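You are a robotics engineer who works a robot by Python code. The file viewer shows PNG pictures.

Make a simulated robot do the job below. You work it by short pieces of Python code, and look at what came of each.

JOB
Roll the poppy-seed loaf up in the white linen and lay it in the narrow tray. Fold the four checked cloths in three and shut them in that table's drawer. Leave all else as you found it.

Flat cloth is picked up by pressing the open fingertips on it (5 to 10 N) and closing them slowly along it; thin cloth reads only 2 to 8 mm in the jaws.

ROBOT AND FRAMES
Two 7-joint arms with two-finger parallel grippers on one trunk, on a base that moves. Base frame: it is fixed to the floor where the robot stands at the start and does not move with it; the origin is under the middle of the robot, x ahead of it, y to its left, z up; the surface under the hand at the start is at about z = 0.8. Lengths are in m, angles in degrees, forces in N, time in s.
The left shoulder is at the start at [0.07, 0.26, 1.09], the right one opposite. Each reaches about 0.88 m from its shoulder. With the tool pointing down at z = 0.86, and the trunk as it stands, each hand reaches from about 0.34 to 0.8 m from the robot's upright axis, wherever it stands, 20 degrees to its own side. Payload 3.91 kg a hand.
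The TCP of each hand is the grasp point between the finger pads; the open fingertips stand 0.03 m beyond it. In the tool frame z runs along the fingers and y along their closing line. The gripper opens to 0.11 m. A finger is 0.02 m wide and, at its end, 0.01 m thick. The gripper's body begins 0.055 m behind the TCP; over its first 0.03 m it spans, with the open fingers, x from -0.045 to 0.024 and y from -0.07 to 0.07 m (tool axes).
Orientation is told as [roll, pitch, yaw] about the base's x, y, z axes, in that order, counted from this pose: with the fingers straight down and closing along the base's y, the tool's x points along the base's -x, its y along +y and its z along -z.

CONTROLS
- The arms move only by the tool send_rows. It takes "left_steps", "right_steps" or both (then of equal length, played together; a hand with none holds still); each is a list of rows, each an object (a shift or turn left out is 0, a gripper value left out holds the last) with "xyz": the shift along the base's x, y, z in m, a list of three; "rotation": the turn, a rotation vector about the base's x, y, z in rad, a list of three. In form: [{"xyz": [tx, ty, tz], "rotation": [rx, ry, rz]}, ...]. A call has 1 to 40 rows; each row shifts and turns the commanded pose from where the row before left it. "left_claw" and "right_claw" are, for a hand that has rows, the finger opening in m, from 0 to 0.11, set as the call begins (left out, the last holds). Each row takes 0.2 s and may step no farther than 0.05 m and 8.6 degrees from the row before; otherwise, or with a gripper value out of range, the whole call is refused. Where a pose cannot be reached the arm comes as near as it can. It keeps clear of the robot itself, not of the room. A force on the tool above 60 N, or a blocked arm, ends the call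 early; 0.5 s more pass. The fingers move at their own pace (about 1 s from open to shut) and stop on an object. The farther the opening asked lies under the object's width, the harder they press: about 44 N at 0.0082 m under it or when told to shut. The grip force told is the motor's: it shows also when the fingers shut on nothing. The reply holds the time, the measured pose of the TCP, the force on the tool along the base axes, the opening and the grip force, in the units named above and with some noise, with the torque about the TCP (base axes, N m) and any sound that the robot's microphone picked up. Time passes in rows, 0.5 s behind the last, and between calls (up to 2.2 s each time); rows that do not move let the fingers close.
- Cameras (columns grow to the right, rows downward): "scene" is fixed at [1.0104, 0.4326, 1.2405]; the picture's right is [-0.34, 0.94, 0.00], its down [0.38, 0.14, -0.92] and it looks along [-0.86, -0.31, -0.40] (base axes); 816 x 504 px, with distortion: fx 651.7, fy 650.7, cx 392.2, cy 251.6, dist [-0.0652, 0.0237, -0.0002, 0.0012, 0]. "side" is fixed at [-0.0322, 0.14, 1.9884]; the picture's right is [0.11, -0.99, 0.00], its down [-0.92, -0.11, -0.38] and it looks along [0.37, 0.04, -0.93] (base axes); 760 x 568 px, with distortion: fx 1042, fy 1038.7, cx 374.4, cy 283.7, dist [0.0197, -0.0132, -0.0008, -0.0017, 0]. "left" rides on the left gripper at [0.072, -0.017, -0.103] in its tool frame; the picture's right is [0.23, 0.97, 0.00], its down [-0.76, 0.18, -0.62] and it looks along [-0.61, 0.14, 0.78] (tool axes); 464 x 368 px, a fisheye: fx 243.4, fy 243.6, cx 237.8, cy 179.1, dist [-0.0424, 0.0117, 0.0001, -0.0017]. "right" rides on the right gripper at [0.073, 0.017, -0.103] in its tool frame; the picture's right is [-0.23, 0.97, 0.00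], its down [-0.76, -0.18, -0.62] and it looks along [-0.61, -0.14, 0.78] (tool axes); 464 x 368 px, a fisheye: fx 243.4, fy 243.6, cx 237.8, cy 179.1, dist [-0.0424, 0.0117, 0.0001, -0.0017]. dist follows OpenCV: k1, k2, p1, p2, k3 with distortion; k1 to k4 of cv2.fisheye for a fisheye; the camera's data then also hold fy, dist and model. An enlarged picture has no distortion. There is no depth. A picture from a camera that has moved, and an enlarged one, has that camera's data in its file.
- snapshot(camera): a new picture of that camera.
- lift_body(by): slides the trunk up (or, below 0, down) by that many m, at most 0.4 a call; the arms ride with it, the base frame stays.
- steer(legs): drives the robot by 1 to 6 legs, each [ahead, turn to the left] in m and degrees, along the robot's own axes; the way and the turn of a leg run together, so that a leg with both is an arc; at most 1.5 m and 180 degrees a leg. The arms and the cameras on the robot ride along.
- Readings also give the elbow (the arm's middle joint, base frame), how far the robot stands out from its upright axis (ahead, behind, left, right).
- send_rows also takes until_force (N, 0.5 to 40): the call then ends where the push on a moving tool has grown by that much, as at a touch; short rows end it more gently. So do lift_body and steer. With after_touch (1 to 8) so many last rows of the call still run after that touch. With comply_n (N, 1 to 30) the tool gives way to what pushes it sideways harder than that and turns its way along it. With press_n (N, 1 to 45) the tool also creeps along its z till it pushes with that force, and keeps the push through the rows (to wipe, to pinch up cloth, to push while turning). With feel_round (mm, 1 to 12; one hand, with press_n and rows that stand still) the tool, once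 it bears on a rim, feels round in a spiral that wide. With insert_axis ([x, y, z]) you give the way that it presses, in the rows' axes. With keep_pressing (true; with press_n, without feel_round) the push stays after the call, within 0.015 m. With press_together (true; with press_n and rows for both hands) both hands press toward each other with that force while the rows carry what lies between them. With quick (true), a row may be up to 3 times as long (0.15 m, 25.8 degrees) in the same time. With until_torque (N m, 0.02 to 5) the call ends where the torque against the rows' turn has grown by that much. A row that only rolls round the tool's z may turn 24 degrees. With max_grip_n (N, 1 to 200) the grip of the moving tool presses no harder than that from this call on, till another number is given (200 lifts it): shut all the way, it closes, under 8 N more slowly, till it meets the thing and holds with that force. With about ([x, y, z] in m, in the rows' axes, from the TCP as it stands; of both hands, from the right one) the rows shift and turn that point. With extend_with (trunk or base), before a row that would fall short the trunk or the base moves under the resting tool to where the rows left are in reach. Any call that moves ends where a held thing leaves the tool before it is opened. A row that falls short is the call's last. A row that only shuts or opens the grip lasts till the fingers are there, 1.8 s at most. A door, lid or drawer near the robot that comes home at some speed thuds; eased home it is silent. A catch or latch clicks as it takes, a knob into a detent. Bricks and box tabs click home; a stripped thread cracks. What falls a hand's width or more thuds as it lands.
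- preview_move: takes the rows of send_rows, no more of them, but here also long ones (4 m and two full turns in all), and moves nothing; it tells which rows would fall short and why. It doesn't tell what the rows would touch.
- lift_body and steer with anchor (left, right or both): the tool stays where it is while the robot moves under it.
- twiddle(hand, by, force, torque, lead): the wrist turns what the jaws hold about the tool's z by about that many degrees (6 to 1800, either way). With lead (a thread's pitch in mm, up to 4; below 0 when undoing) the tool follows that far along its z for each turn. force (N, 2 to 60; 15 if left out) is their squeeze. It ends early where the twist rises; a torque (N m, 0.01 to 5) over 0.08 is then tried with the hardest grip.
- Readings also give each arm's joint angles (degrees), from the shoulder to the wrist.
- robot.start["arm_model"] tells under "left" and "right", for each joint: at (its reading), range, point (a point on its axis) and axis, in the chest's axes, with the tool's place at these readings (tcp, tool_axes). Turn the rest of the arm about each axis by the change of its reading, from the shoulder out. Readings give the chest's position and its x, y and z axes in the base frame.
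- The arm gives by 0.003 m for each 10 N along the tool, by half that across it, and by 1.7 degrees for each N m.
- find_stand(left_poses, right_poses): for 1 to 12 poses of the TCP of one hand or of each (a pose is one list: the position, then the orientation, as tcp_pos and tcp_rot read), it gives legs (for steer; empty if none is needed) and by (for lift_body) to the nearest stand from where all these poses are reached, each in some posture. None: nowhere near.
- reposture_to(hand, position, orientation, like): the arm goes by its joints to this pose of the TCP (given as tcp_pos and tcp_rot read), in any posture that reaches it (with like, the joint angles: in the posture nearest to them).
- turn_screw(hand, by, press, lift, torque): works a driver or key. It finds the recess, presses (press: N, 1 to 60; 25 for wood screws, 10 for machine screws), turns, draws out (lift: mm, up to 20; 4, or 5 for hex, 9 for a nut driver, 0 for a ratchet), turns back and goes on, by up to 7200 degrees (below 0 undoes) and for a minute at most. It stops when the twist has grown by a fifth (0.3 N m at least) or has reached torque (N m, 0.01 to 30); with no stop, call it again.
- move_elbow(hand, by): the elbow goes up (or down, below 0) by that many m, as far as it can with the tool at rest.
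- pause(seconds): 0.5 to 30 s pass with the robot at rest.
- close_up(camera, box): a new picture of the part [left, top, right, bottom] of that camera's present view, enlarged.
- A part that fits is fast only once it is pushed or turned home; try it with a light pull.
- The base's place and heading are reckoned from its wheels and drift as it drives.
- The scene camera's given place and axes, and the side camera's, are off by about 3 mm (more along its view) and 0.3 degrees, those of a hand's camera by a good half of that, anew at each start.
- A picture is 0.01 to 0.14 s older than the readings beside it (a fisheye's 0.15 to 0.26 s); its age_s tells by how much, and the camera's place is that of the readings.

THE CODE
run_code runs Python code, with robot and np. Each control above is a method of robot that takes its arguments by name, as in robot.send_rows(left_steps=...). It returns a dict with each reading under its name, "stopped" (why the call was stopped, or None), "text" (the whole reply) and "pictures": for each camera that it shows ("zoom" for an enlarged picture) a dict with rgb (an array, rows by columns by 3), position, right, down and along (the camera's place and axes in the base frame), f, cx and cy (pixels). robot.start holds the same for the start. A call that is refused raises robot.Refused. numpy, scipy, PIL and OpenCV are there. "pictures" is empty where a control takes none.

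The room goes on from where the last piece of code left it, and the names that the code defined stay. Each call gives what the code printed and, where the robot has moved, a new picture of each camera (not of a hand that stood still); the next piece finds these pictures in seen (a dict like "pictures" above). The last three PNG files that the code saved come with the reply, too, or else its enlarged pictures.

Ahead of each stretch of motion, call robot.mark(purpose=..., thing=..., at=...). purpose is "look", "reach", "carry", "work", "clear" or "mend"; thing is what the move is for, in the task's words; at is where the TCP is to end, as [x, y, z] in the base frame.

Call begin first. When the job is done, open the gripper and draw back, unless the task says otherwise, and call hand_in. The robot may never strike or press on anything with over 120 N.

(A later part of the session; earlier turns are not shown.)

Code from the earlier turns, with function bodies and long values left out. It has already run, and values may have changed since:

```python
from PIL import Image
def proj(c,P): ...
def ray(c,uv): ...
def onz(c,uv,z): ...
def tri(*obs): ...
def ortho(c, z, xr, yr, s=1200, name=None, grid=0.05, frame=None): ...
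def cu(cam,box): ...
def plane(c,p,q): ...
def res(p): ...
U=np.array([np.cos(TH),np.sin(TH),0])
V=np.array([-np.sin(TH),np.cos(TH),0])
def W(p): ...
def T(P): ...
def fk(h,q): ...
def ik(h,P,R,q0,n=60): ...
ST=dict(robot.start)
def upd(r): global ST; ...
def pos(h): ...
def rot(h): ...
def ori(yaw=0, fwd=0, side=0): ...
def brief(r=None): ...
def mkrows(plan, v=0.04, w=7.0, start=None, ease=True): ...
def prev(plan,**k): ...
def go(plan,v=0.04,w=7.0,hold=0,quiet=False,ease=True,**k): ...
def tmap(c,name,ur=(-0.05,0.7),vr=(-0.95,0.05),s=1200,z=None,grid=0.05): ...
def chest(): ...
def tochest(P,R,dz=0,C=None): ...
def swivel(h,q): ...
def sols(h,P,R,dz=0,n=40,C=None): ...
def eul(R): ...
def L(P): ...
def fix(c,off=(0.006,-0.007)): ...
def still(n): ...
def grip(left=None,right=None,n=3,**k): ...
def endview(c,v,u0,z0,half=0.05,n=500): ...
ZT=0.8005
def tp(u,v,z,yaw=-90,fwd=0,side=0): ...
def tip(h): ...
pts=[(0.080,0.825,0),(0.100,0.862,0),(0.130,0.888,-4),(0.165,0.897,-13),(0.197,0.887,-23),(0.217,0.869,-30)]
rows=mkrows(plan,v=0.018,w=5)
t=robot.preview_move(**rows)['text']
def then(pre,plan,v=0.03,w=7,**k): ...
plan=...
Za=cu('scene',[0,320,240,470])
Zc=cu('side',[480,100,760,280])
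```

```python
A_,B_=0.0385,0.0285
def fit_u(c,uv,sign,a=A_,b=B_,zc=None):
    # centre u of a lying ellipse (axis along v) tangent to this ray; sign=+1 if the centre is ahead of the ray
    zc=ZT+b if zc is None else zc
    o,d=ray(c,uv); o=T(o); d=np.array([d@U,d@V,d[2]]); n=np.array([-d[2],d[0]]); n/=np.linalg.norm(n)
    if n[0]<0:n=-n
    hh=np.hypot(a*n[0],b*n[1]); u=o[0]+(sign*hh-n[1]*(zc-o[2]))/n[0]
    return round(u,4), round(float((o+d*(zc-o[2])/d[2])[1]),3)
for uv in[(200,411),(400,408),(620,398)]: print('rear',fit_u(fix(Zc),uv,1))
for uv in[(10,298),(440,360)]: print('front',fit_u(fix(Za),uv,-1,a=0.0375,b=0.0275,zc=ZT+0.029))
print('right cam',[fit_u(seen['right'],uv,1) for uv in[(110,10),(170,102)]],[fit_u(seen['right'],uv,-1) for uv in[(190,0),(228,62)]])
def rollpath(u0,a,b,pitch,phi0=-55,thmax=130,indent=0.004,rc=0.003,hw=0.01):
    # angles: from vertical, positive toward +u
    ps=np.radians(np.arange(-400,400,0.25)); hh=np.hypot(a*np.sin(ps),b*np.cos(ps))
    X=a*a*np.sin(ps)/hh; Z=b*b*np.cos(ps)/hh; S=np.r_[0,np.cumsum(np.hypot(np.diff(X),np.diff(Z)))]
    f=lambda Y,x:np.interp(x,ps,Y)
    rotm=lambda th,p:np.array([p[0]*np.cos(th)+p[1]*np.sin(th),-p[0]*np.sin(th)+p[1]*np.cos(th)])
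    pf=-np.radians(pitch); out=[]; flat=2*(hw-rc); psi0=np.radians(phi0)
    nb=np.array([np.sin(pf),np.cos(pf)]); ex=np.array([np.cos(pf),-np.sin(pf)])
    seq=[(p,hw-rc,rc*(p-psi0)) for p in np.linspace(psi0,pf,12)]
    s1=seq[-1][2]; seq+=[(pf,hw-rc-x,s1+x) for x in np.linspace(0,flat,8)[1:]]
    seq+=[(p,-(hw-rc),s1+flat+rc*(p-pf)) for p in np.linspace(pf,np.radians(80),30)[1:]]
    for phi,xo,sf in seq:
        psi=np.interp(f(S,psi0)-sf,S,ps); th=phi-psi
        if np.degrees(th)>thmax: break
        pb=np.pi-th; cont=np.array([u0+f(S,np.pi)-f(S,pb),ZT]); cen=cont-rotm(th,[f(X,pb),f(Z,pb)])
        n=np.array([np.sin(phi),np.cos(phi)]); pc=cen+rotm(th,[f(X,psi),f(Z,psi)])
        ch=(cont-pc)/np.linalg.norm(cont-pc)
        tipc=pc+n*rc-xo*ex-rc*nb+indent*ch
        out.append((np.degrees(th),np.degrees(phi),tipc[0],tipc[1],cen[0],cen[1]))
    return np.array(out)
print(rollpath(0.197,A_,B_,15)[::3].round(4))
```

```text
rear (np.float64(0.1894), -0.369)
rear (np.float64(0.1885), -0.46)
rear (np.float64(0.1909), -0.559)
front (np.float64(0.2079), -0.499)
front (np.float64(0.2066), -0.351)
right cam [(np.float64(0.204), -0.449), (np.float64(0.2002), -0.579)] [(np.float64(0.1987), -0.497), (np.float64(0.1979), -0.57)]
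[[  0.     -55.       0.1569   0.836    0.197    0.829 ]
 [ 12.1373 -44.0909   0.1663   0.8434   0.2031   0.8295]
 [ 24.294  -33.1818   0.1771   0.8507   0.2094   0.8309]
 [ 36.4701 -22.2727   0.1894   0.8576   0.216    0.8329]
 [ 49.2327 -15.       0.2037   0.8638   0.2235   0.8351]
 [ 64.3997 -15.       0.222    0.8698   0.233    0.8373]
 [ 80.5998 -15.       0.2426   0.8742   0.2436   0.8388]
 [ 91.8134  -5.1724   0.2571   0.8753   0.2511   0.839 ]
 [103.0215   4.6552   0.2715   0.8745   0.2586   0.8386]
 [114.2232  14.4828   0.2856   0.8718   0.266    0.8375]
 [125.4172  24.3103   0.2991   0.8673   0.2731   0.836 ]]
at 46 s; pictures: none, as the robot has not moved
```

```python
rp=rollpath(0.199,A_,B_,15,thmax=122)
plan={'right':[tp(0.17,-0.52,0.905,-155,5),tp(0.143,-0.473,0.872,-180,15),tp(0.148,-0.472,0.848,-180,15)],
      'left':[tp(0.26,-0.23,0.935,-90,-3,-12),tp(0.27,-0.20,0.94,-90,0,-20),tp(0.27,-0.195,0.94,-90,0,-22)]}
roll={'right':[tp(x[2],-0.472,x[3],-180,15) for x in rp[::3]]+[tp(rp[-1,2],-0.472,rp[-1,3],-180,15)]}
prev(plan,v=0.03); prev({'right':plan['right']+roll['right']},v=0.03)
robot.mark(purpose='reach',thing='poppy-seed loaf in the white linen',at=L(plan['right'][-1][0]))
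r=go(plan,v=0.03,right_claw=0.11)
robot.mark(purpose='work',thing='poppy-seed loaf in the white linen',at=L(roll['right'][-1][0]))
r=go(roll,v=0.006,until_force=10,ease=False); print(tip('right'))
```

```text
14 rows: every row is in reach
19 rows: every row is in reach
t=49.7 stopped=None
 left: T[ 0.2699 -0.1833  0.9677] rot[0.1, -22.0, -82.3] F[-0.6, 0.0, 1.0] open 0.0401 grip 0.0 q[123.1, 40.2, -122.5, 95.5, -57.0, 36.3, 60.2] elb[0.047 0.034 1.242]
 right: T[ 0.1397 -0.4725  0.8768] rot[0.1, 15.2, -172.0] F[0.2, 0.0, -0.1] open 0.11 grip 0.2 q[114.7, -1.5, -108.2, 121.7, -69.7, -1.2, 32.2] elb[ 0.137 -0.671  1.238]
 base T[-0.2811 -0.4563] hd 0.8 chest z 1.0894
  >> left joints allow a turn about the tool's z of: [240.0, -120.0] | right joints allow a turn about the tool's z of: [140.0, -200.0]
t=56.7 stopped=None
 left: T[ 0.2699 -0.1831  0.9674] rot[0.1, -22.0, -82.3] F[-0.5, -0.4, 1.1] open 0.0401 grip 0.0 q[123.0, 40.2, -122.5, 95.5, -57.0, 36.2, 60.2] elb[0.047 0.034 1.243]
 right: T[ 0.2894 -0.4718  0.8978] rot[0.2, 15.2, -172.0] F[0.2, 0.0, 0.1] open 0.11 grip 0.1 q[113.1, 0.2, -114.2, 89.6, -66.3, 8.1, 0.1] elb[ 0.143 -0.683  1.227]
 base T[-0.2812 -0.4563] hd 0.8 chest z 1.0901
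  >> right joints allow a turn about the tool's z of: [170.0, -190.0]
[ 0.2973 -0.4719  0.8688]
at 57 s; pictures: scene, right, left, side
```

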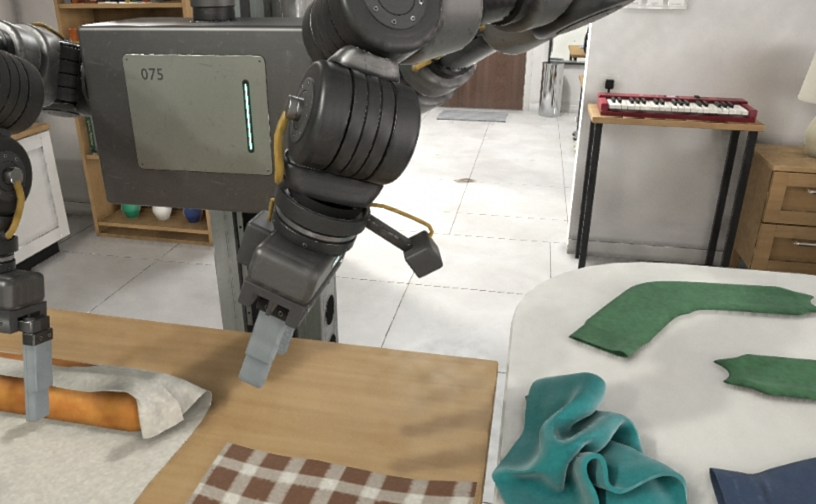

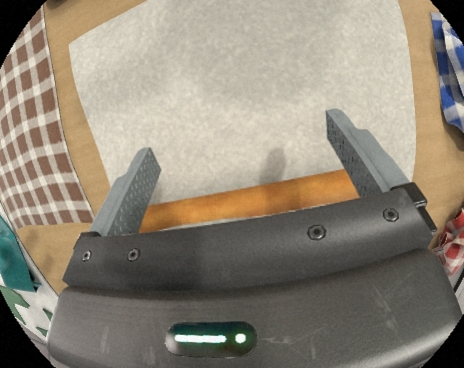

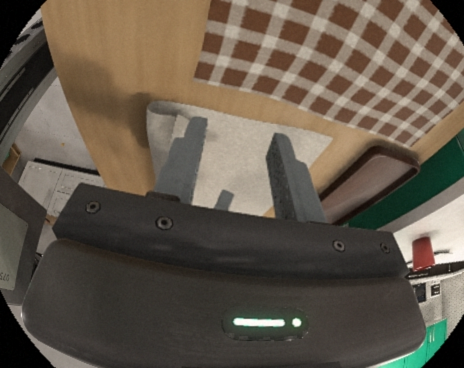

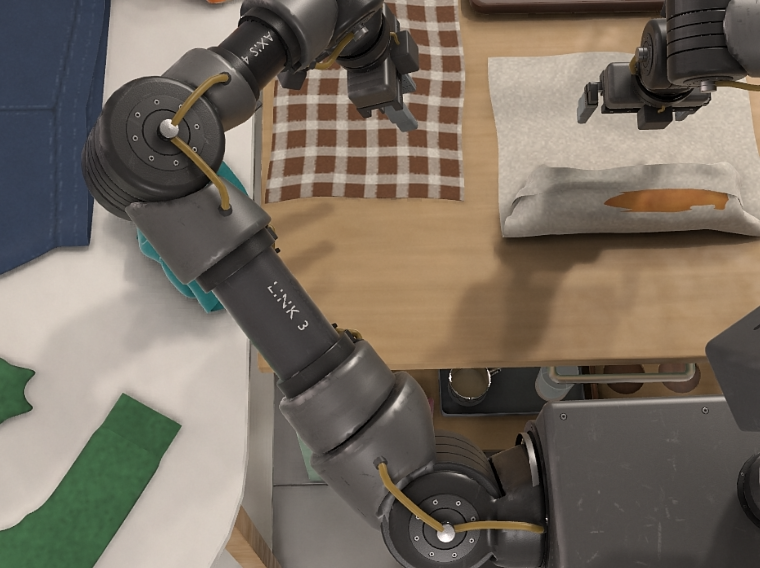

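```python
rp=rollpath(0.202,A_,B_,15,phi0=-60,thmax=135,indent=0.008)
print(rp[::3].round(4))
robot.mark(purpose='mend',thing='poppy-seed loaf in the white linen',at=L(tp(rp[0,2],-0.472,rp[0,3],-180,15)[0]))
plan={'right':[tp(0.22,-0.472,0.882,-180,15),tp(0.16,-0.472,0.876,-180,15),tp(0.143,-0.472,0.852,-180,15),tp(0.148,-0.472,0.838,-180,15)]}
r=go(plan,v=0.025,quiet=True)
def seg(rp,t0,t1,pitch=15,v=0.006,vv=-0.472,h='right',lim=12):
    ths=np.linspace(t0,t1,max(2,int((t1-t0)/10)+1))
    r=go({h:[tp(np.interp(t,rp[:,0],rp[:,2]),vv,np.interp(t,rp[:,0],rp[:,3]),-180,pitch) for t in ths]},v=v,until_force=lim,ease=False,quiet=True)
    F=np.array(ST[h+'_wrist_force']); print(t1,'tip',tip(h),'F(u,v,z)',F@U,F@V,F[2]); return r
robot.mark(purpose='work',thing='poppy-seed loaf in the white linen',at=L(tp(rp[-1,2],-0.472,rp[-1,3],-180,15)[0]))
r=seg(rp,0,30)
Za=cu('scene',[0,320,240,470]); Zb=cu('left',[130,80,290,240])
```

```text
[[  0.     -60.       0.1633   0.831    0.202    0.829 ]
 [ 13.7429 -47.7273   0.1734   0.8395   0.2089   0.8297]
 [ 27.51   -35.4545   0.1854   0.848    0.2161   0.8314]
 [ 41.3011 -23.1818   0.1991   0.8557   0.2238   0.8337]
 [ 55.4278 -15.       0.2149   0.862    0.2323   0.8361]
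 [ 71.2017 -15.       0.234    0.8674   0.2424   0.8381]
 [ 87.3617 -15.       0.2543   0.8706   0.2531   0.839 ]
 [ 98.5388  -5.1724   0.2682   0.8709   0.2606   0.8388]
 [109.7057   4.6552   0.2819   0.8694   0.268    0.838 ]
 [120.8618  14.4828   0.2952   0.8662   0.2752   0.8366]
 [132.0063  24.3103   0.3078   0.8615   0.2821   0.8349]]
  >> right joints allow a turn about the tool's z of: [140.0, -200.0]
  >> right joints allow a turn about the tool's z of: [150.0, -200.0]
30 tip [ 0.1872 -0.4714  0.85  ] F(u,v,z) -0.29700709731496727 0.0422703695812748 0.2
at 61 s; pictures: scene, right, side, 071_zoom.png, 072_zoom.png
```

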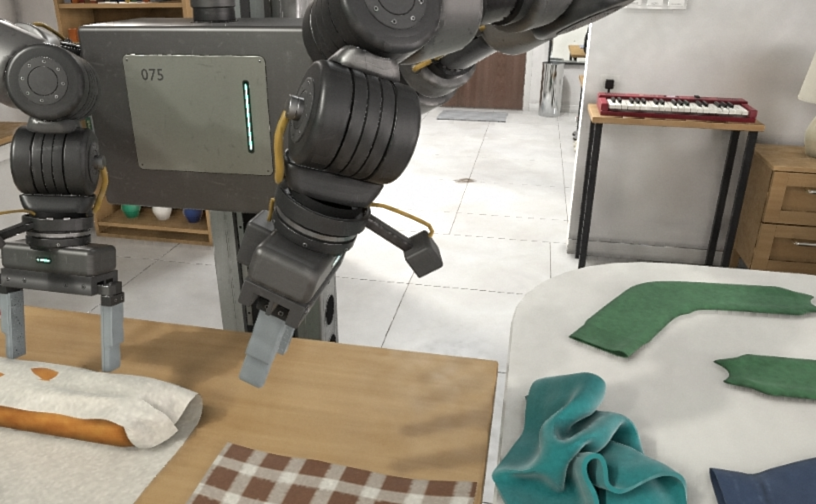

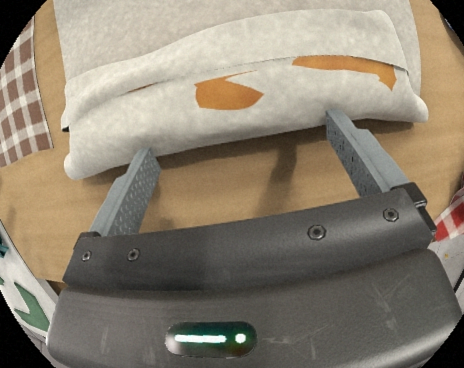

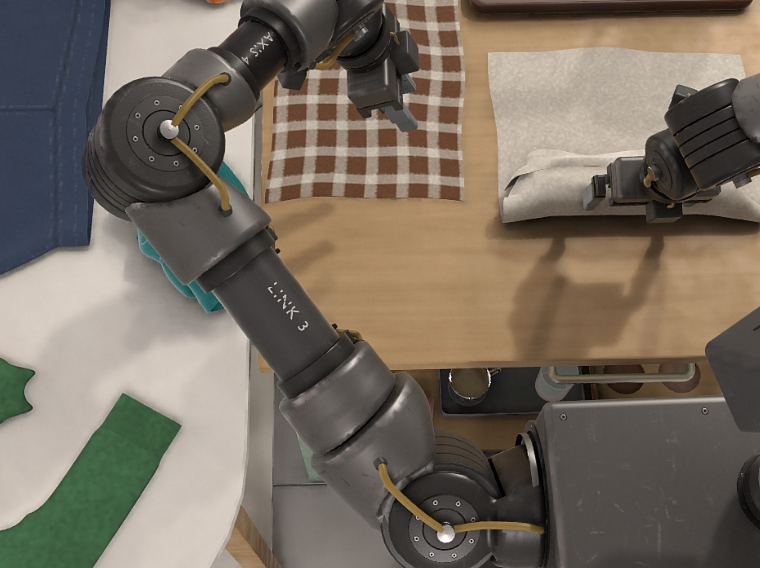

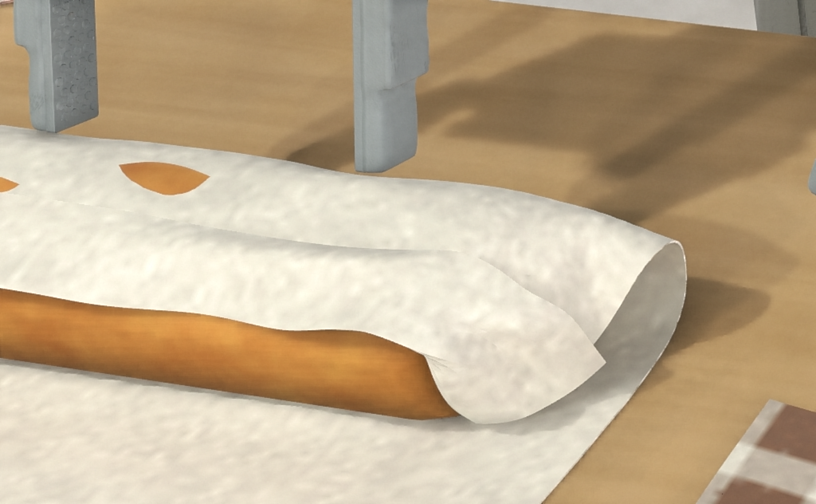

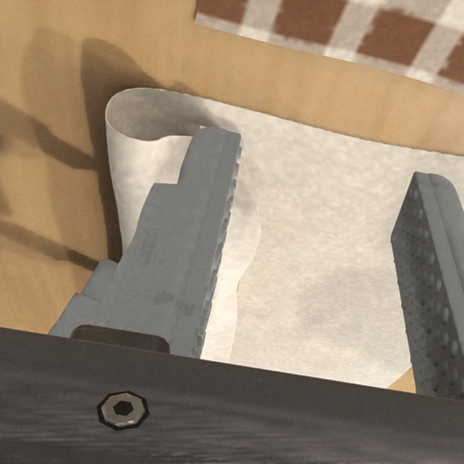

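```python
rp2=rp.copy(); rp2[:,3]-=np.interp(rp[:,0],[30,60,90,135],[0,0.003,0.003,0.001]); rp2[:,2]+=np.interp(rp[:,0],[30,60,135],[0,0.002,0.004])
r=seg(rp2,35,68)
Za=cu('scene',[0,320,240,470]); Zb=cu('left',[130,80,290,240])
```

```text
>> right joints allow a turn about the tool's z of: [160.0, -190.0]
68 tip [ 0.2323 -0.4727  0.8629] F(u,v,z) 0.28291697412120903 -0.14127273535293056 0.1
at 64 s; pictures: scene, right, side, 075_zoom.png, 076_zoom.png
```

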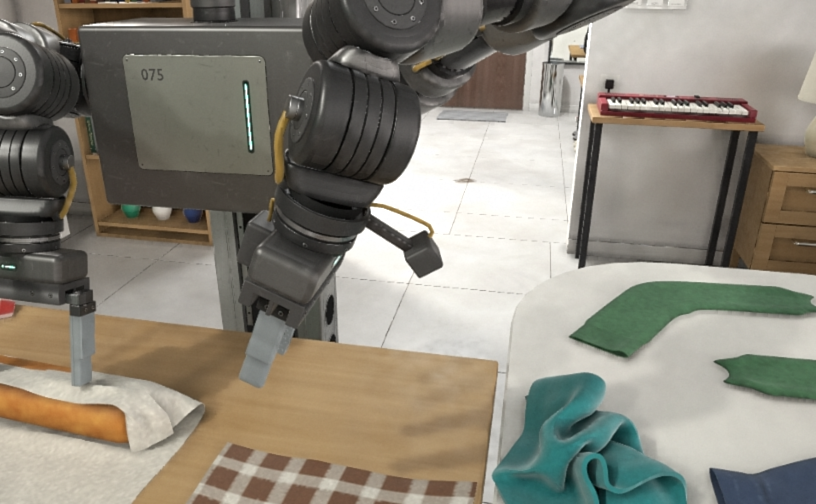

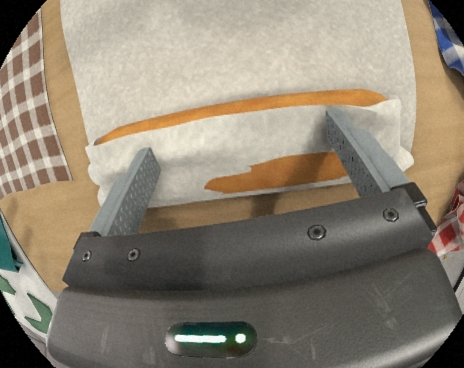

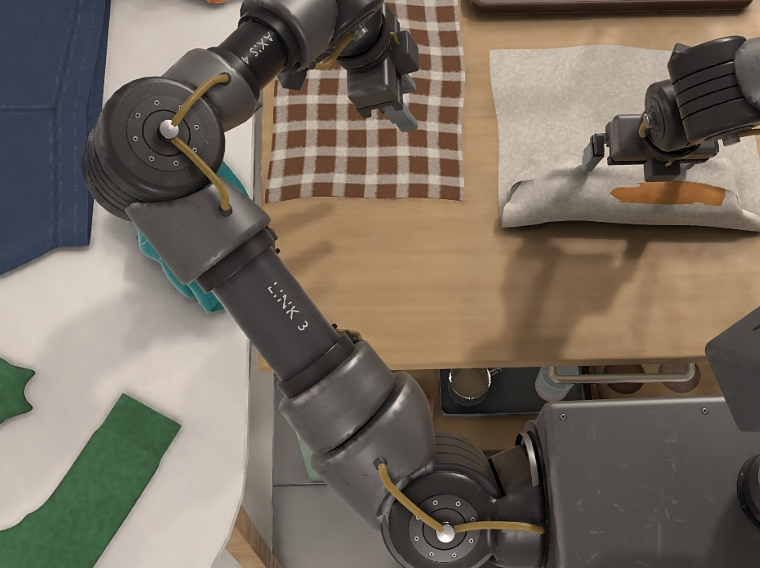

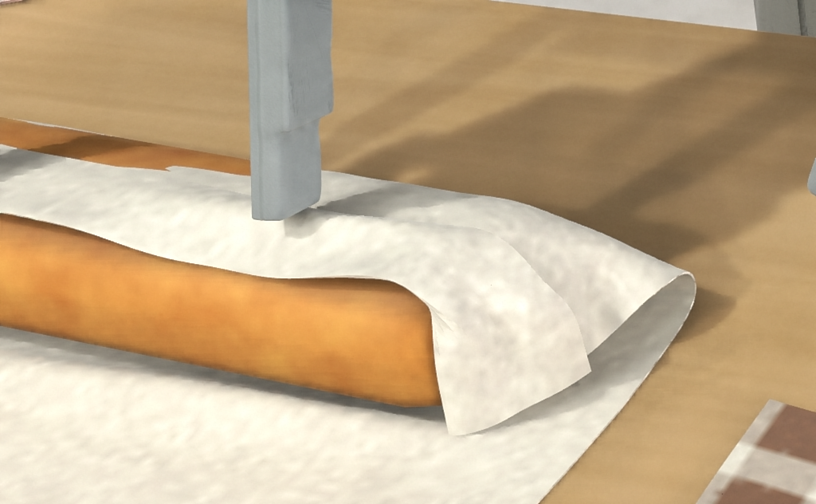

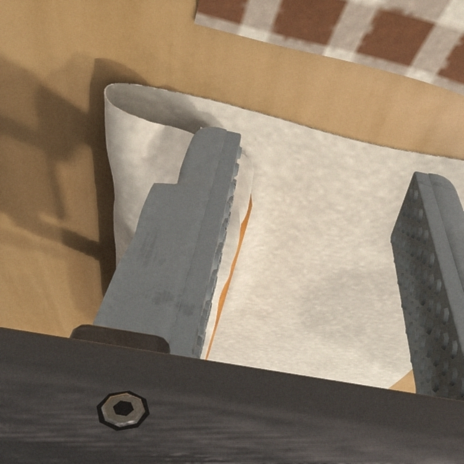

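```python
Zc=cu('side',[480,100,760,280])
for uv in[(10,326),(420,407)]: print('front',fit_u(fix(Za),uv,-1,a=0.0375,b=0.0275,zc=ZT+0.029))
print('right cam',[fit_u(seen['right'],uv,-1,a=0.0375,b=0.0275,zc=ZT+0.029) for uv in[(150,122),(240,102),(350,89)]])
def Ft(h):
    F=np.array(ST[h+'_wrist_force']); return np.array([F@U,F@V,F[2]]).round(1)
robot.mark(purpose='mend',thing='poppy-seed loaf in the white linen',at=L(tp(0.2,-0.472,0.855,-180,15)[0]))
go({'right':[tp(0.22,-0.472,0.868,-180,15),tp(0.203,-0.472,0.865,-180,15)]},v=0.015,quiet=True)
r=go({'right':[tp(0.203,-0.472,0.845,-180,15)]},v=0.002,until_force=3,ease=False,quiet=True); print(tip('right'),Ft('right'))
```

```text
front (np.float64(0.2201), -0.489)
front (np.float64(0.2274), -0.345)
right cam [(np.float64(0.2167), -0.403), (np.float64(0.214), -0.477), (np.float64(0.2103), -0.563)]
  >> right joints allow a turn about the tool's z of: [150.0, -200.0]
  >> right joints allow a turn about the tool's z of: [150.0, -200.0] | stopped in row 9 (right hand): the force on the tool changed by as much as was asked; the commanded pose now lies on the row's line, as far along as the tool got
[ 0.2027 -0.4715  0.8531] [ 0.3 -0.2  1. ]
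at 67 s; pictures: scene, right, side, 078_zoom.png
```

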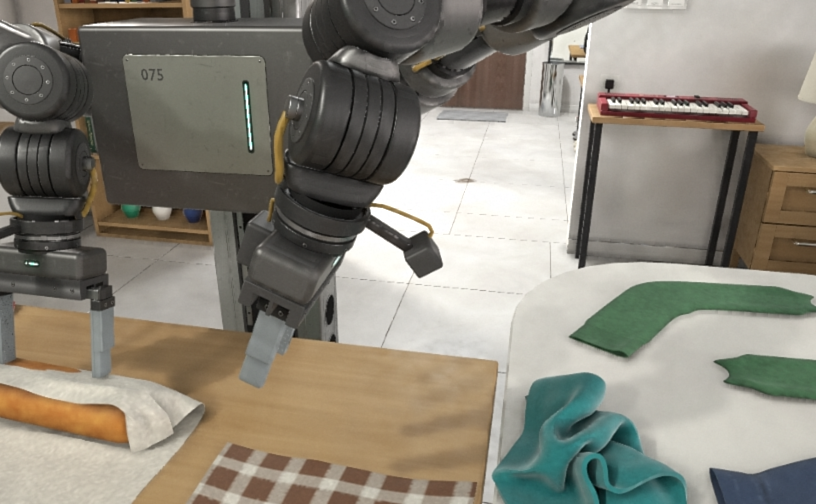

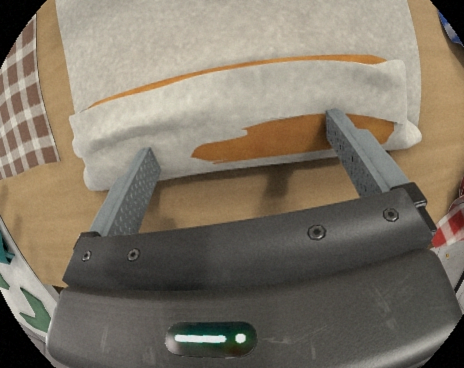

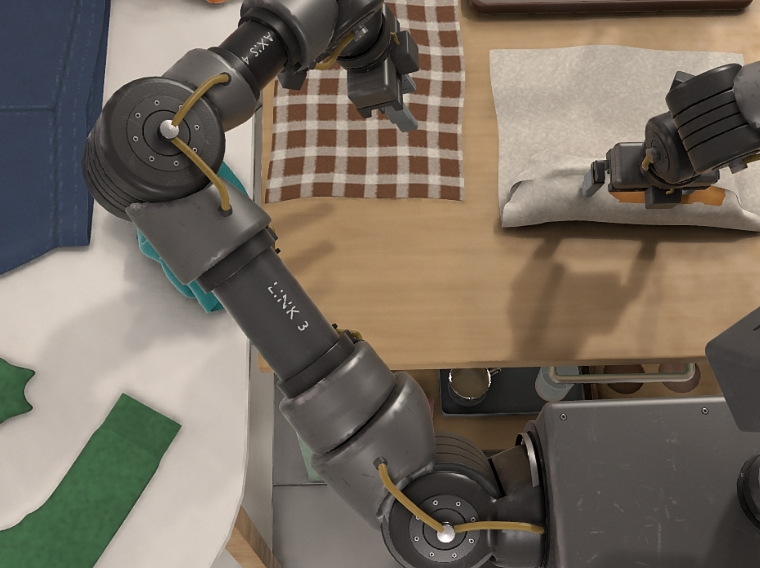

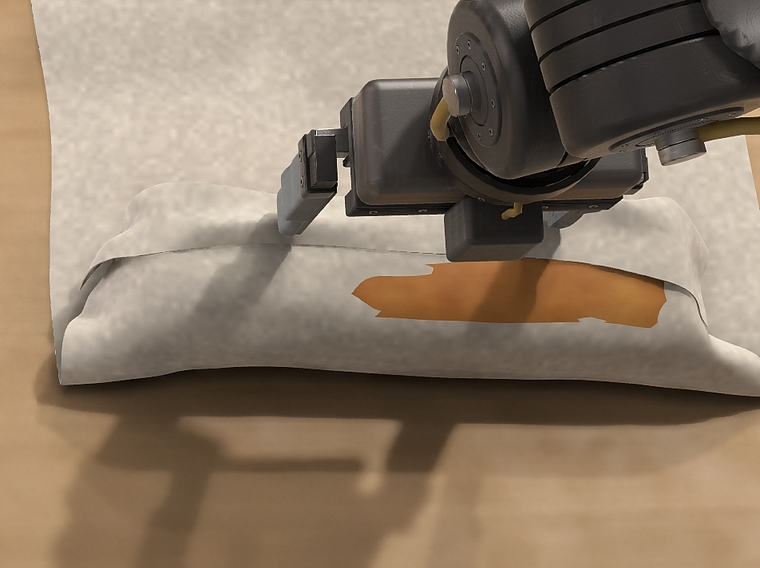

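```python
def push(uc,pts,vv=-0.472,pitch=15,yaw=-181.5,v=0.006):
    r=go({'right':[tp(uc+du,vv,z,yaw,pitch) for du,z in pts]},v=v,until_force=12,ease=False,quiet=True); print(tip('right'),Ft('right')); return r
uc=0.214
go({'right':[tp(0.195,-0.472,0.863,-180,15),tp(0.168,-0.472,0.858,-181,15),tp(0.160,-0.472,0.838,-181.5,15)]},v=0.015,quiet=True)
robot.mark(purpose='work',thing='poppy-seed loaf in the white linen',at=L(tp(0.29,-0.472,0.858,-180,15)[0]))
r=push(uc,[(-0.046,0.836),(-0.034,0.842),(-0.019,0.848),(0.001,0.852),(0.020,0.8545)])
Za=cu('scene',[0,320,240,470]); Zb=cu('left',[130,80,290,240])
```

```text
>> right joints allow a turn about the tool's z of: [140.0, -200.0]
  >> right joints allow a turn about the tool's z of: [160.0, -200.0]
[ 0.234  -0.4724  0.855 ] [-0.4 -0.2  1.2]
at 72 s; pictures: scene, right, side, 084_zoom.png, 085_zoom.png
```

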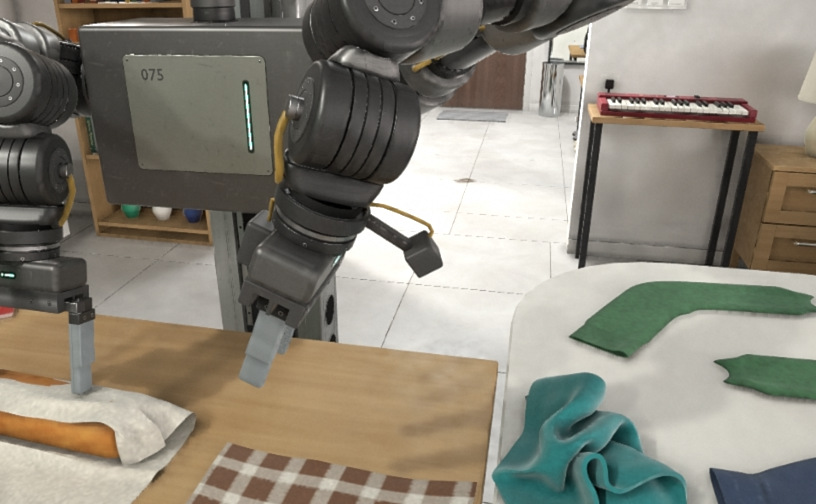

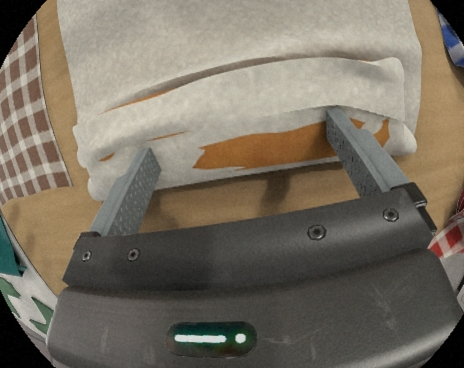

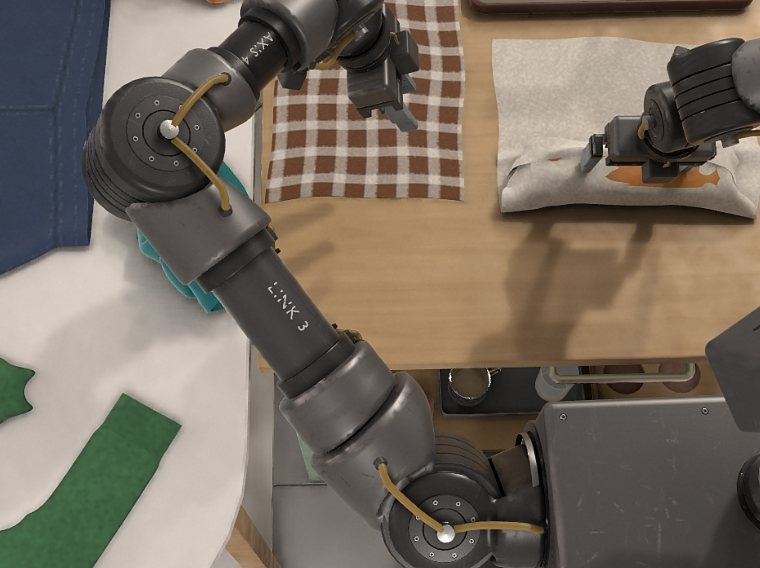

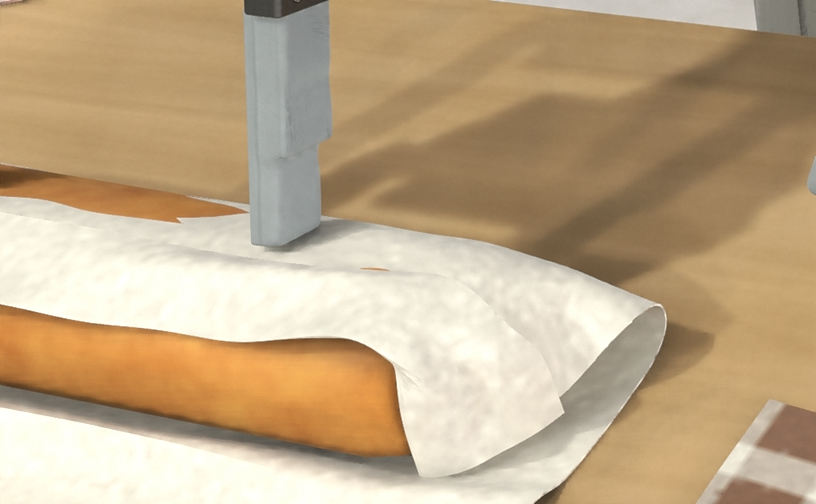

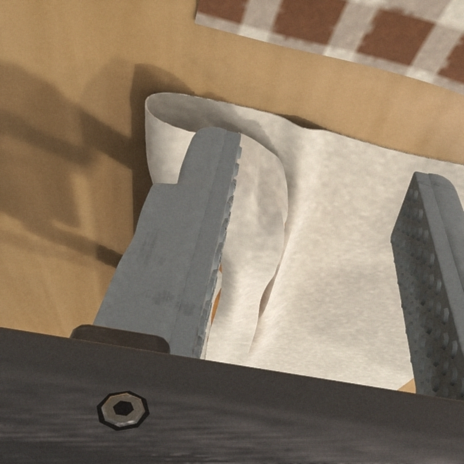

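```python
Zc=cu('side',[470,10,760,260]); tmap(fix(Zc),'o1.png',(0.15,0.53),(-0.68,-0.27),2000,grid=0.02)
Zd=cu('right',[0,0,464,200]); tmap(Zd,'o2.png',(0.15,0.53),(-0.68,-0.27),2000,grid=0.02)
tmap(seen['left'] if 'left' in seen else robot.snapshot(camera='left')['pictures']['left'],'o3.png',(0.15,0.53),(-0.68,-0.27),2000,grid=0.02)
print('right cam',[fit_u(seen['right'],uv,-1,a=0.0375,b=0.0275,zc=ZT+0.029) for uv in[(130,98)]], [fit_u(fix(Za),uv,-1,a=0.0375,b=0.0275,zc=ZT+0.029) for uv in [(10,386),(380,456)]])
```

```text
right cam [(np.float64(0.2438), -0.396)] [(np.float64(0.2448), -0.468), (np.float64(0.2489), -0.344)]
at 72 s; pictures: o1.png, o2.png, o3.png
```

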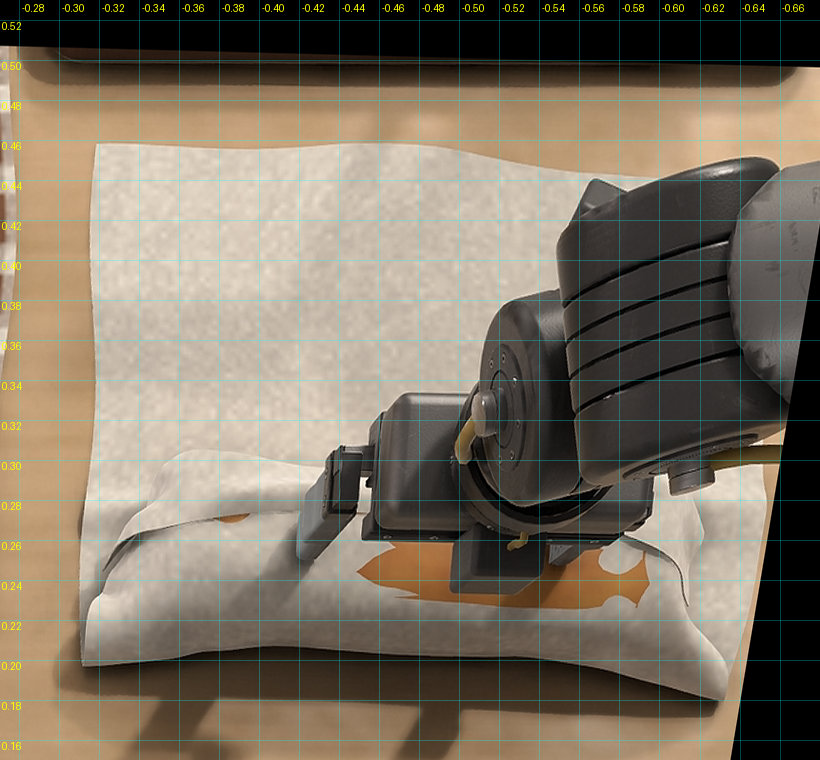

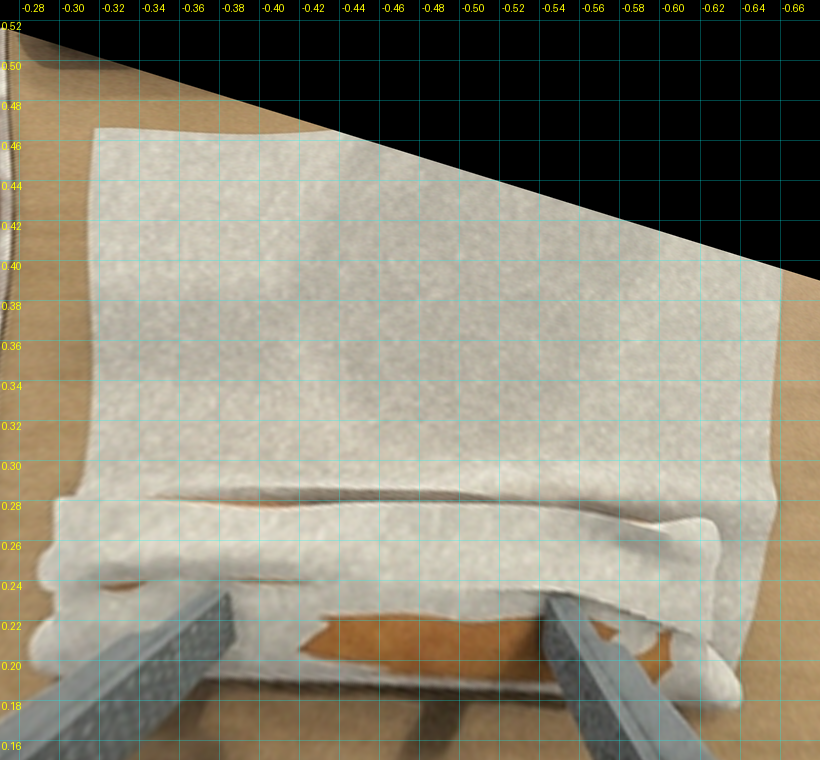

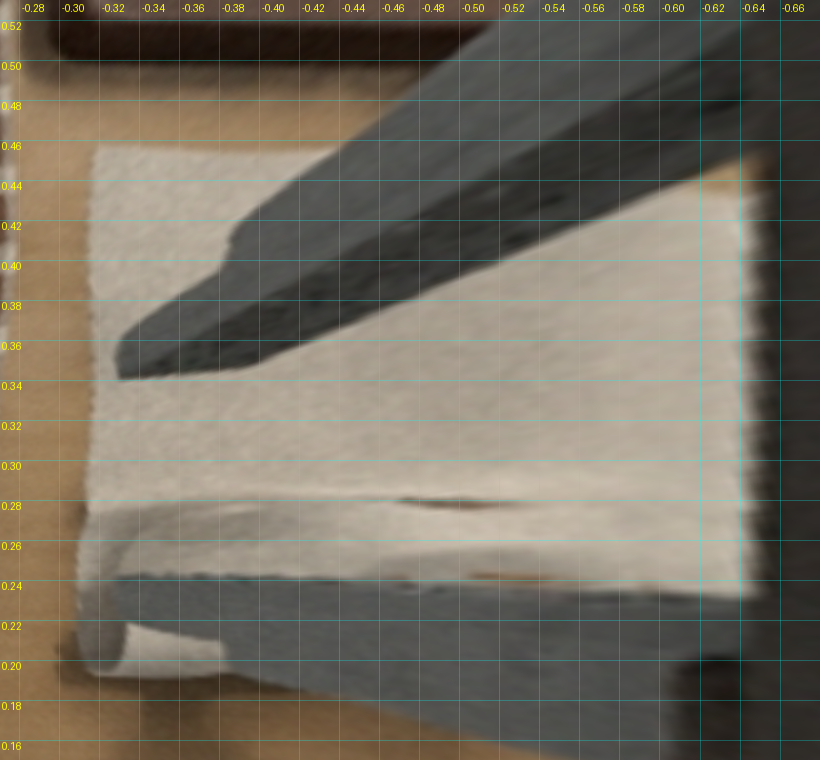

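```python
plan={'right':[tp(0.245,-0.48,0.885,-175,12),tp(0.36,-0.57,0.875,-120,3),tp(0.421,-0.598,0.835,-94,0)],
      'left':[tp(0.29,-0.21,0.93,-90,0,-16),tp(0.38,-0.31,0.885,-90,0,-4),tp(0.437,-0.372,0.835,-91,0,0)]}
p2={h:plan[h]+[(plan[h][-1][0]-[0,0,0.035],plan[h][-1][1])] for h in plan}
t=robot.preview_move(**mkrows(p2,v=0.03))['text']; print(t)
if 'short' not in t:
    robot.mark(purpose='reach',thing='white linen',at=L(p2['left'][-1][0]))
    r=go(plan,v=0.03,left_claw=0.045,right_claw=0.045)
    a=tmap(seen['left'] if 0 else r['pictures']['left'],None,(0.3,0.53),(-0.5,-0.27),2500,grid=0.02); b=tmap(r['pictures']['right'],None,(0.3,0.53),(-0.7,-0.47),2500,grid=0.02)
    Image.fromarray(np.hstack([np.array(a),np.array(b)])).save('o1.png')
```

```text
left hand would fall short: row 12, 13 (row 12: joint 3 at its end (1 is at the shoulder); short by 0.019 m and 1.0 degrees; another posture of the arm reaches the last pose; with extend_with the robot looks for a place from which the rows are in reach)
at 72 s; pictures: scene, side
```

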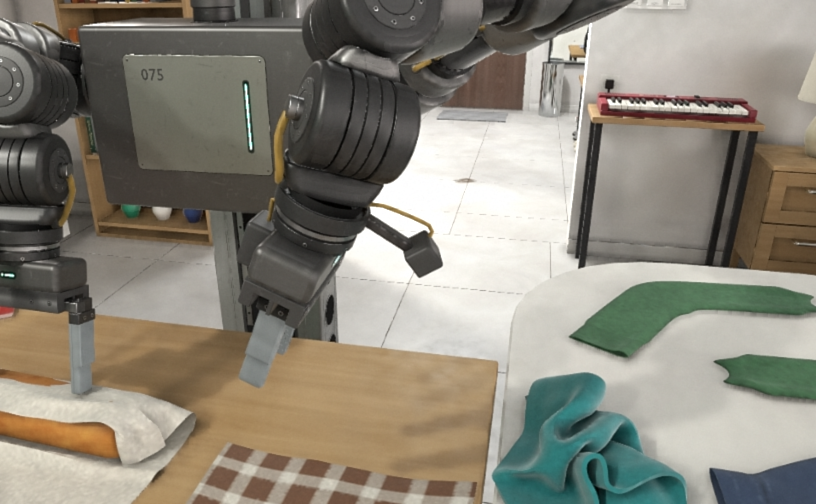

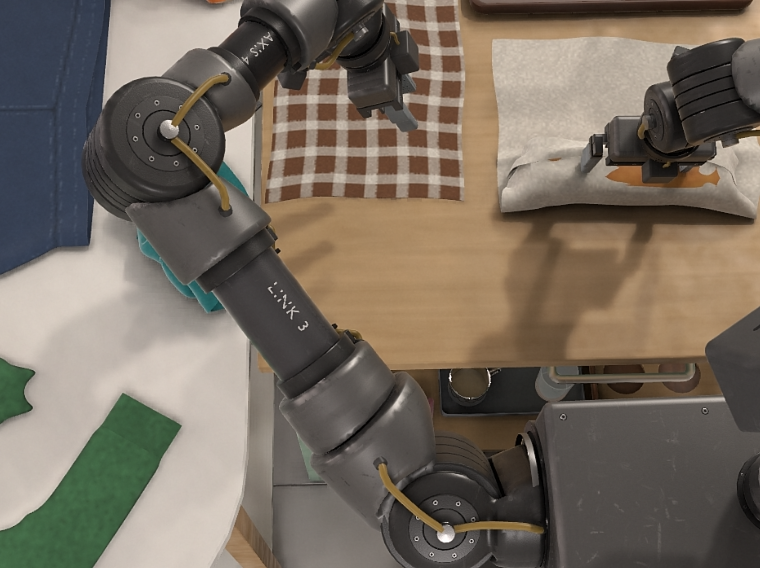

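```python
done=False
for sd in (-6,-10,-14,-18):
    plan={'right':[tp(0.245,-0.48,0.885,-175,12),tp(0.36,-0.57,0.875,-120,3),tp(0.421,-0.598,0.835,-94,0)],
      'left':[tp(0.29,-0.21,0.93,-90,0,-20),tp(0.38,-0.31,0.885,-90,0,sd),tp(0.437,-0.368,0.835,-91,0,sd)]}
    p2={h:plan[h]+[(plan[h][-1][0]-[0,0,0.035],plan[h][-1][1])] for h in plan}
    t=robot.preview_move(**mkrows(p2,v=0.03))['text']; print(sd,t)
    if 'short' not in t: done=True; break
if done:
    robot.mark(purpose='reach',thing='white linen',at=L(p2['left'][-1][0]))
    r=go(plan,v=0.03,left_claw=0.045,right_claw=0.045)
    a=tmap(r['pictures']['left'],None,(0.3,0.53),(-0.5,-0.27),2500,grid=0.02); b=tmap(r['pictures']['right'],None,(0.3,0.53),(-0.7,-0.47),2500,grid=0.02)
    Image.fromarray(np.hstack([np.array(a),np.array(b)])).save('o1.png')
```

```text
-6 left hand would fall short: row 12, 13 (row 12: joint 3 at its end (1 is at the shoulder); short by 0.005 m and 0.0 degrees; another posture of the arm reaches the last pose; with extend_with the robot looks for a place from which the rows are in reach)
-10 left hand would fall short: row 13 (row 13: joint 3 at its end (1 is at the shoulder); short by 0.011 m and 0.0 degrees; another posture of the arm reaches the last pose; with extend_with the robot looks for a place from which the rows are in reach)
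-14 every row is in reach
t=75.7 stopped=None
 left: T[ 0.4368 -0.3612  0.8645] rot[0.2, -14.0, -82.6] F[-0.4, 0.0, 0.5] open 0.0451 grip 0.0 q[98.6, -9.1, -146.1, 26.0, -45.1, 63.3, 59.9] elb[ 0.156 -0.267  1.12 ]
 right: T[ 0.4211 -0.5972  0.8649] rot[0.1, -0.1, -85.9] F[0.2, 0.0, 0.2] open 0.0451 grip 0.2 q[103.1, -6.8, -146.7, 36.4, -58.7, 53.0, -123.2] elb[ 0.159 -0.648  1.149]
 base T[-0.2812 -0.4563] hd 0.8 chest z 1.0896
  >> left joints allow a turn about the tool's z of: [240.0, -120.0] | right joints allow a turn about the tool's z of: [310.0, -50.0]
Traceback (most recent call last):
  File "code36", line 12, in <module>
    a=tmap(r['pictures']['left'],None,(0.3,0.53),(-0.5,-0.27),2500,grid=0.02); b=tmap(r['pictures']['right'],None,(0.3,0.53),(-0.7,-0.47),2500,grid=0.02)
           ~~~~~~~~~~~~~^^^^^^^^
KeyError: 'left'
at 76 s; pictures: scene, right, left, side
```

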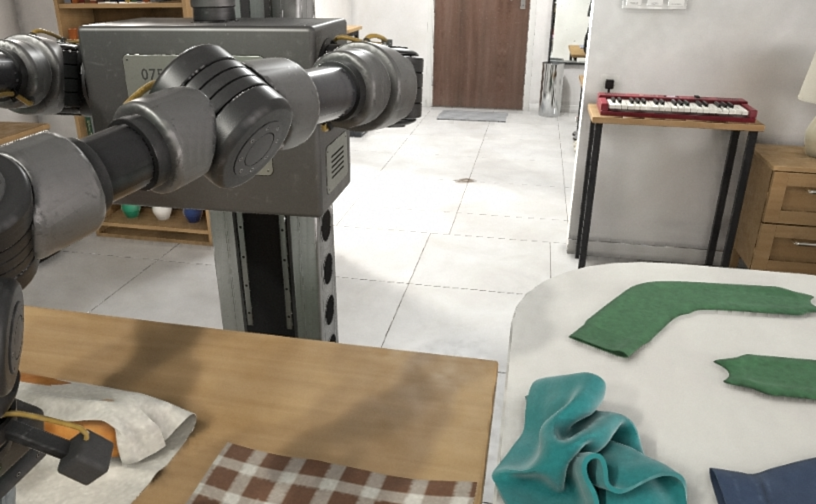

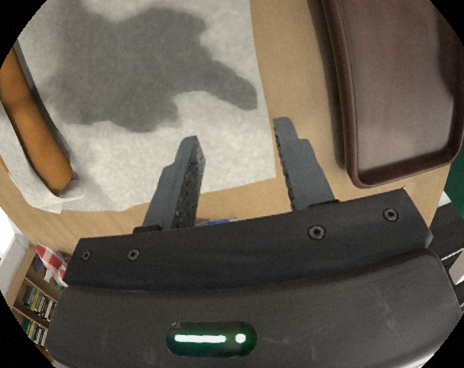

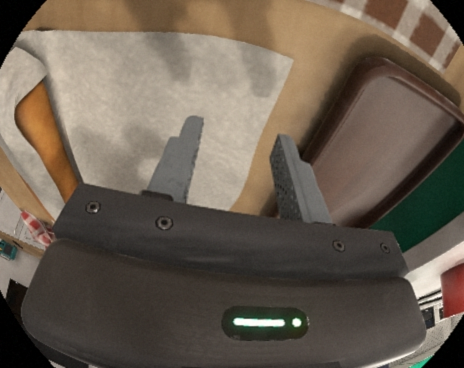

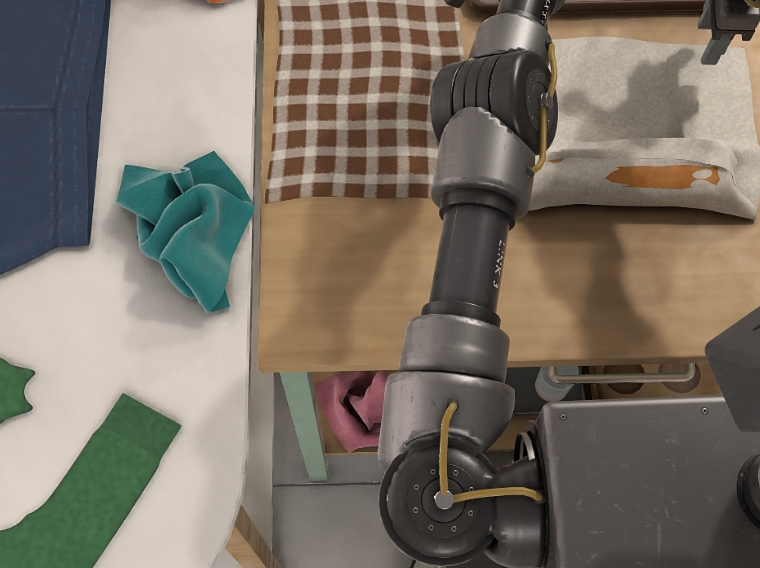

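```python
def snap(c): return robot.snapshot(camera=c)['pictures'][c]
def both(ur,vl,vr,s=2000,grid=0.02,z=None,name='o1.png',src=None):
    a=tmap((src or seen)['left'],None,ur,vl,s,z=z,grid=grid); b=tmap((src or seen)['right'],None,ur,vr,s,z=z,grid=grid)
    Image.fromarray(np.hstack([np.array(a),np.array(b)])).save(name)
both((0.18,0.53),(-0.55,-0.25),(-0.72,-0.42))
both((0.45,0.68),(-0.55,-0.25),(-0.72,-0.42),z=0.82,name='o2.png')
print('loaf front',[fit_u(seen['right'],uv,-1,a=0.0375,b=0.0275,zc=ZT+0.029) for uv in[(22,65),(65,160)]],[fit_u(seen['left'],uv,-1,a=0.0375,b=0.0275,zc=ZT+0.029) for uv in[(49,100),(76,178)]])
```

```text
loaf front [(np.float64(0.2387), -0.478), (np.float64(0.2273), -0.568)] [(np.float64(0.2445), -0.361), (np.float64(0.2388), -0.46)]
at 76 s; pictures: o1.png, o2.png
```

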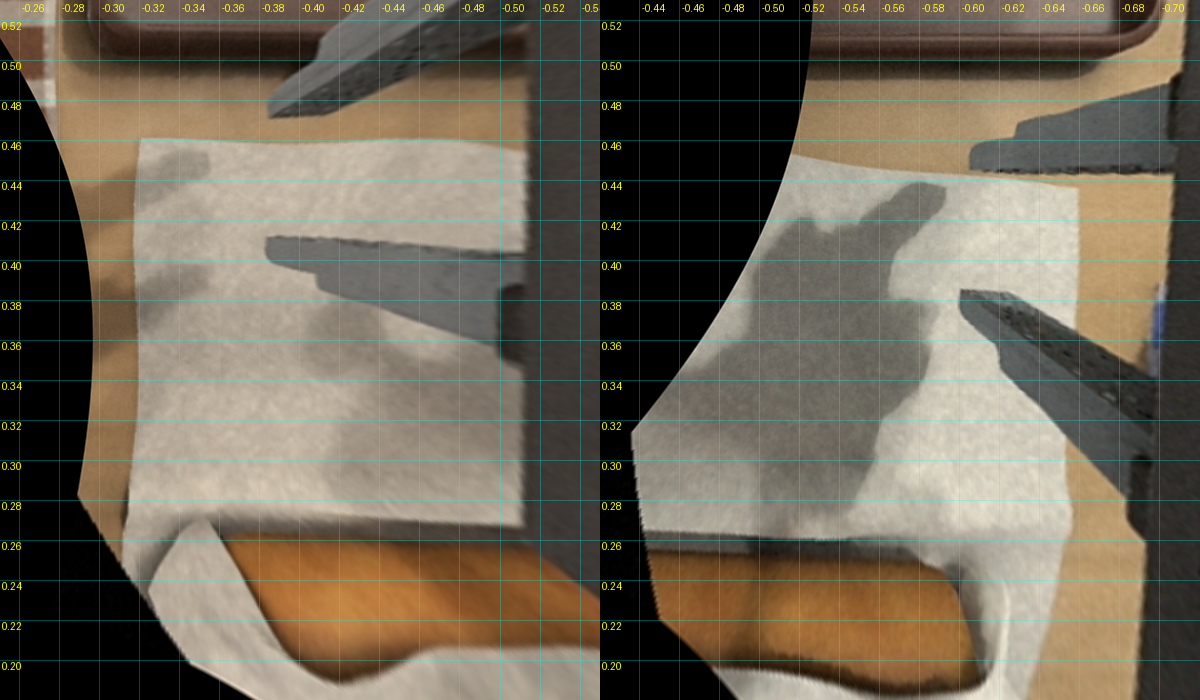

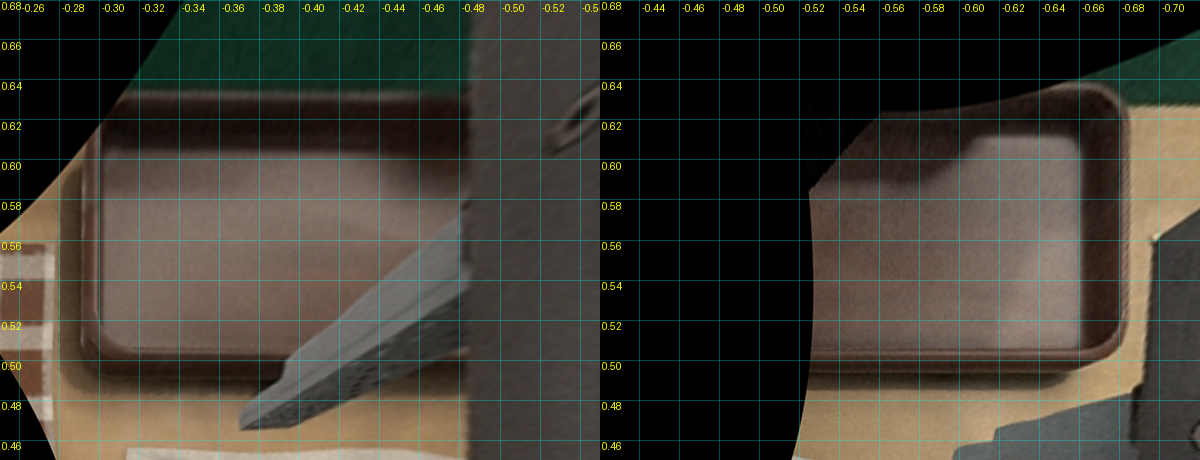

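```python
plan={'right':[tp(0.422,-0.598,0.806,-94,0)],'left':[tp(0.4385,-0.368,0.808,-91,0,-14)]}
go(plan,v=0.012,quiet=True)
r=upd(robot.send_rows(left_steps=still(4),right_steps=still(4),press_n=6)); print(tip('left'),tip('right'),Ft('left'),Ft('right'))
robot.mark(purpose='work',thing='white linen',at=L(pos('left')))
r=grip(0.0,0.0,n=5,press_n=6,max_grip_n=25)
Za=cu('left',[170,20,330,180]); Zb=cu('right',[150,0,310,160])
```

```text
>> left joints allow a turn about the tool's z of: [0.0, -90.0] | right joints allow a turn about the tool's z of: [310.0, -50.0]
[ 0.4367 -0.3707  0.8032] [ 0.4217 -0.5985  0.8012] [0.8 0.4 6.4] [ 0.5 -0.3  5.4]
t=81.0 stopped=None
 left: T[ 0.4358 -0.3638  0.8322] rot[0.5, -14.1, -83.2] F[-1.4, -0.8, 6.0] open 0.0022 grip 24.9 q[95.0, -9.4, -146.4, 24.4, -42.6, 61.6, 60.4] elb[ 0.157 -0.269  1.096]
 right: T[ 0.4213 -0.5986  0.8311] rot[0.0, 0.1, -86.2] F[-1.5, 0.0, 6.7] open 0.0022 grip 22.5 q[99.4, -6.8, -147.3, 34.8, -56.1, 51.6, -121.7] elb[ 0.162 -0.648  1.125]
 base T[-0.2812 -0.4563] hd 0.8 chest z 1.0896
at 81 s; pictures: scene, right, left, side, 099_zoom.png, 100_zoom.png
```

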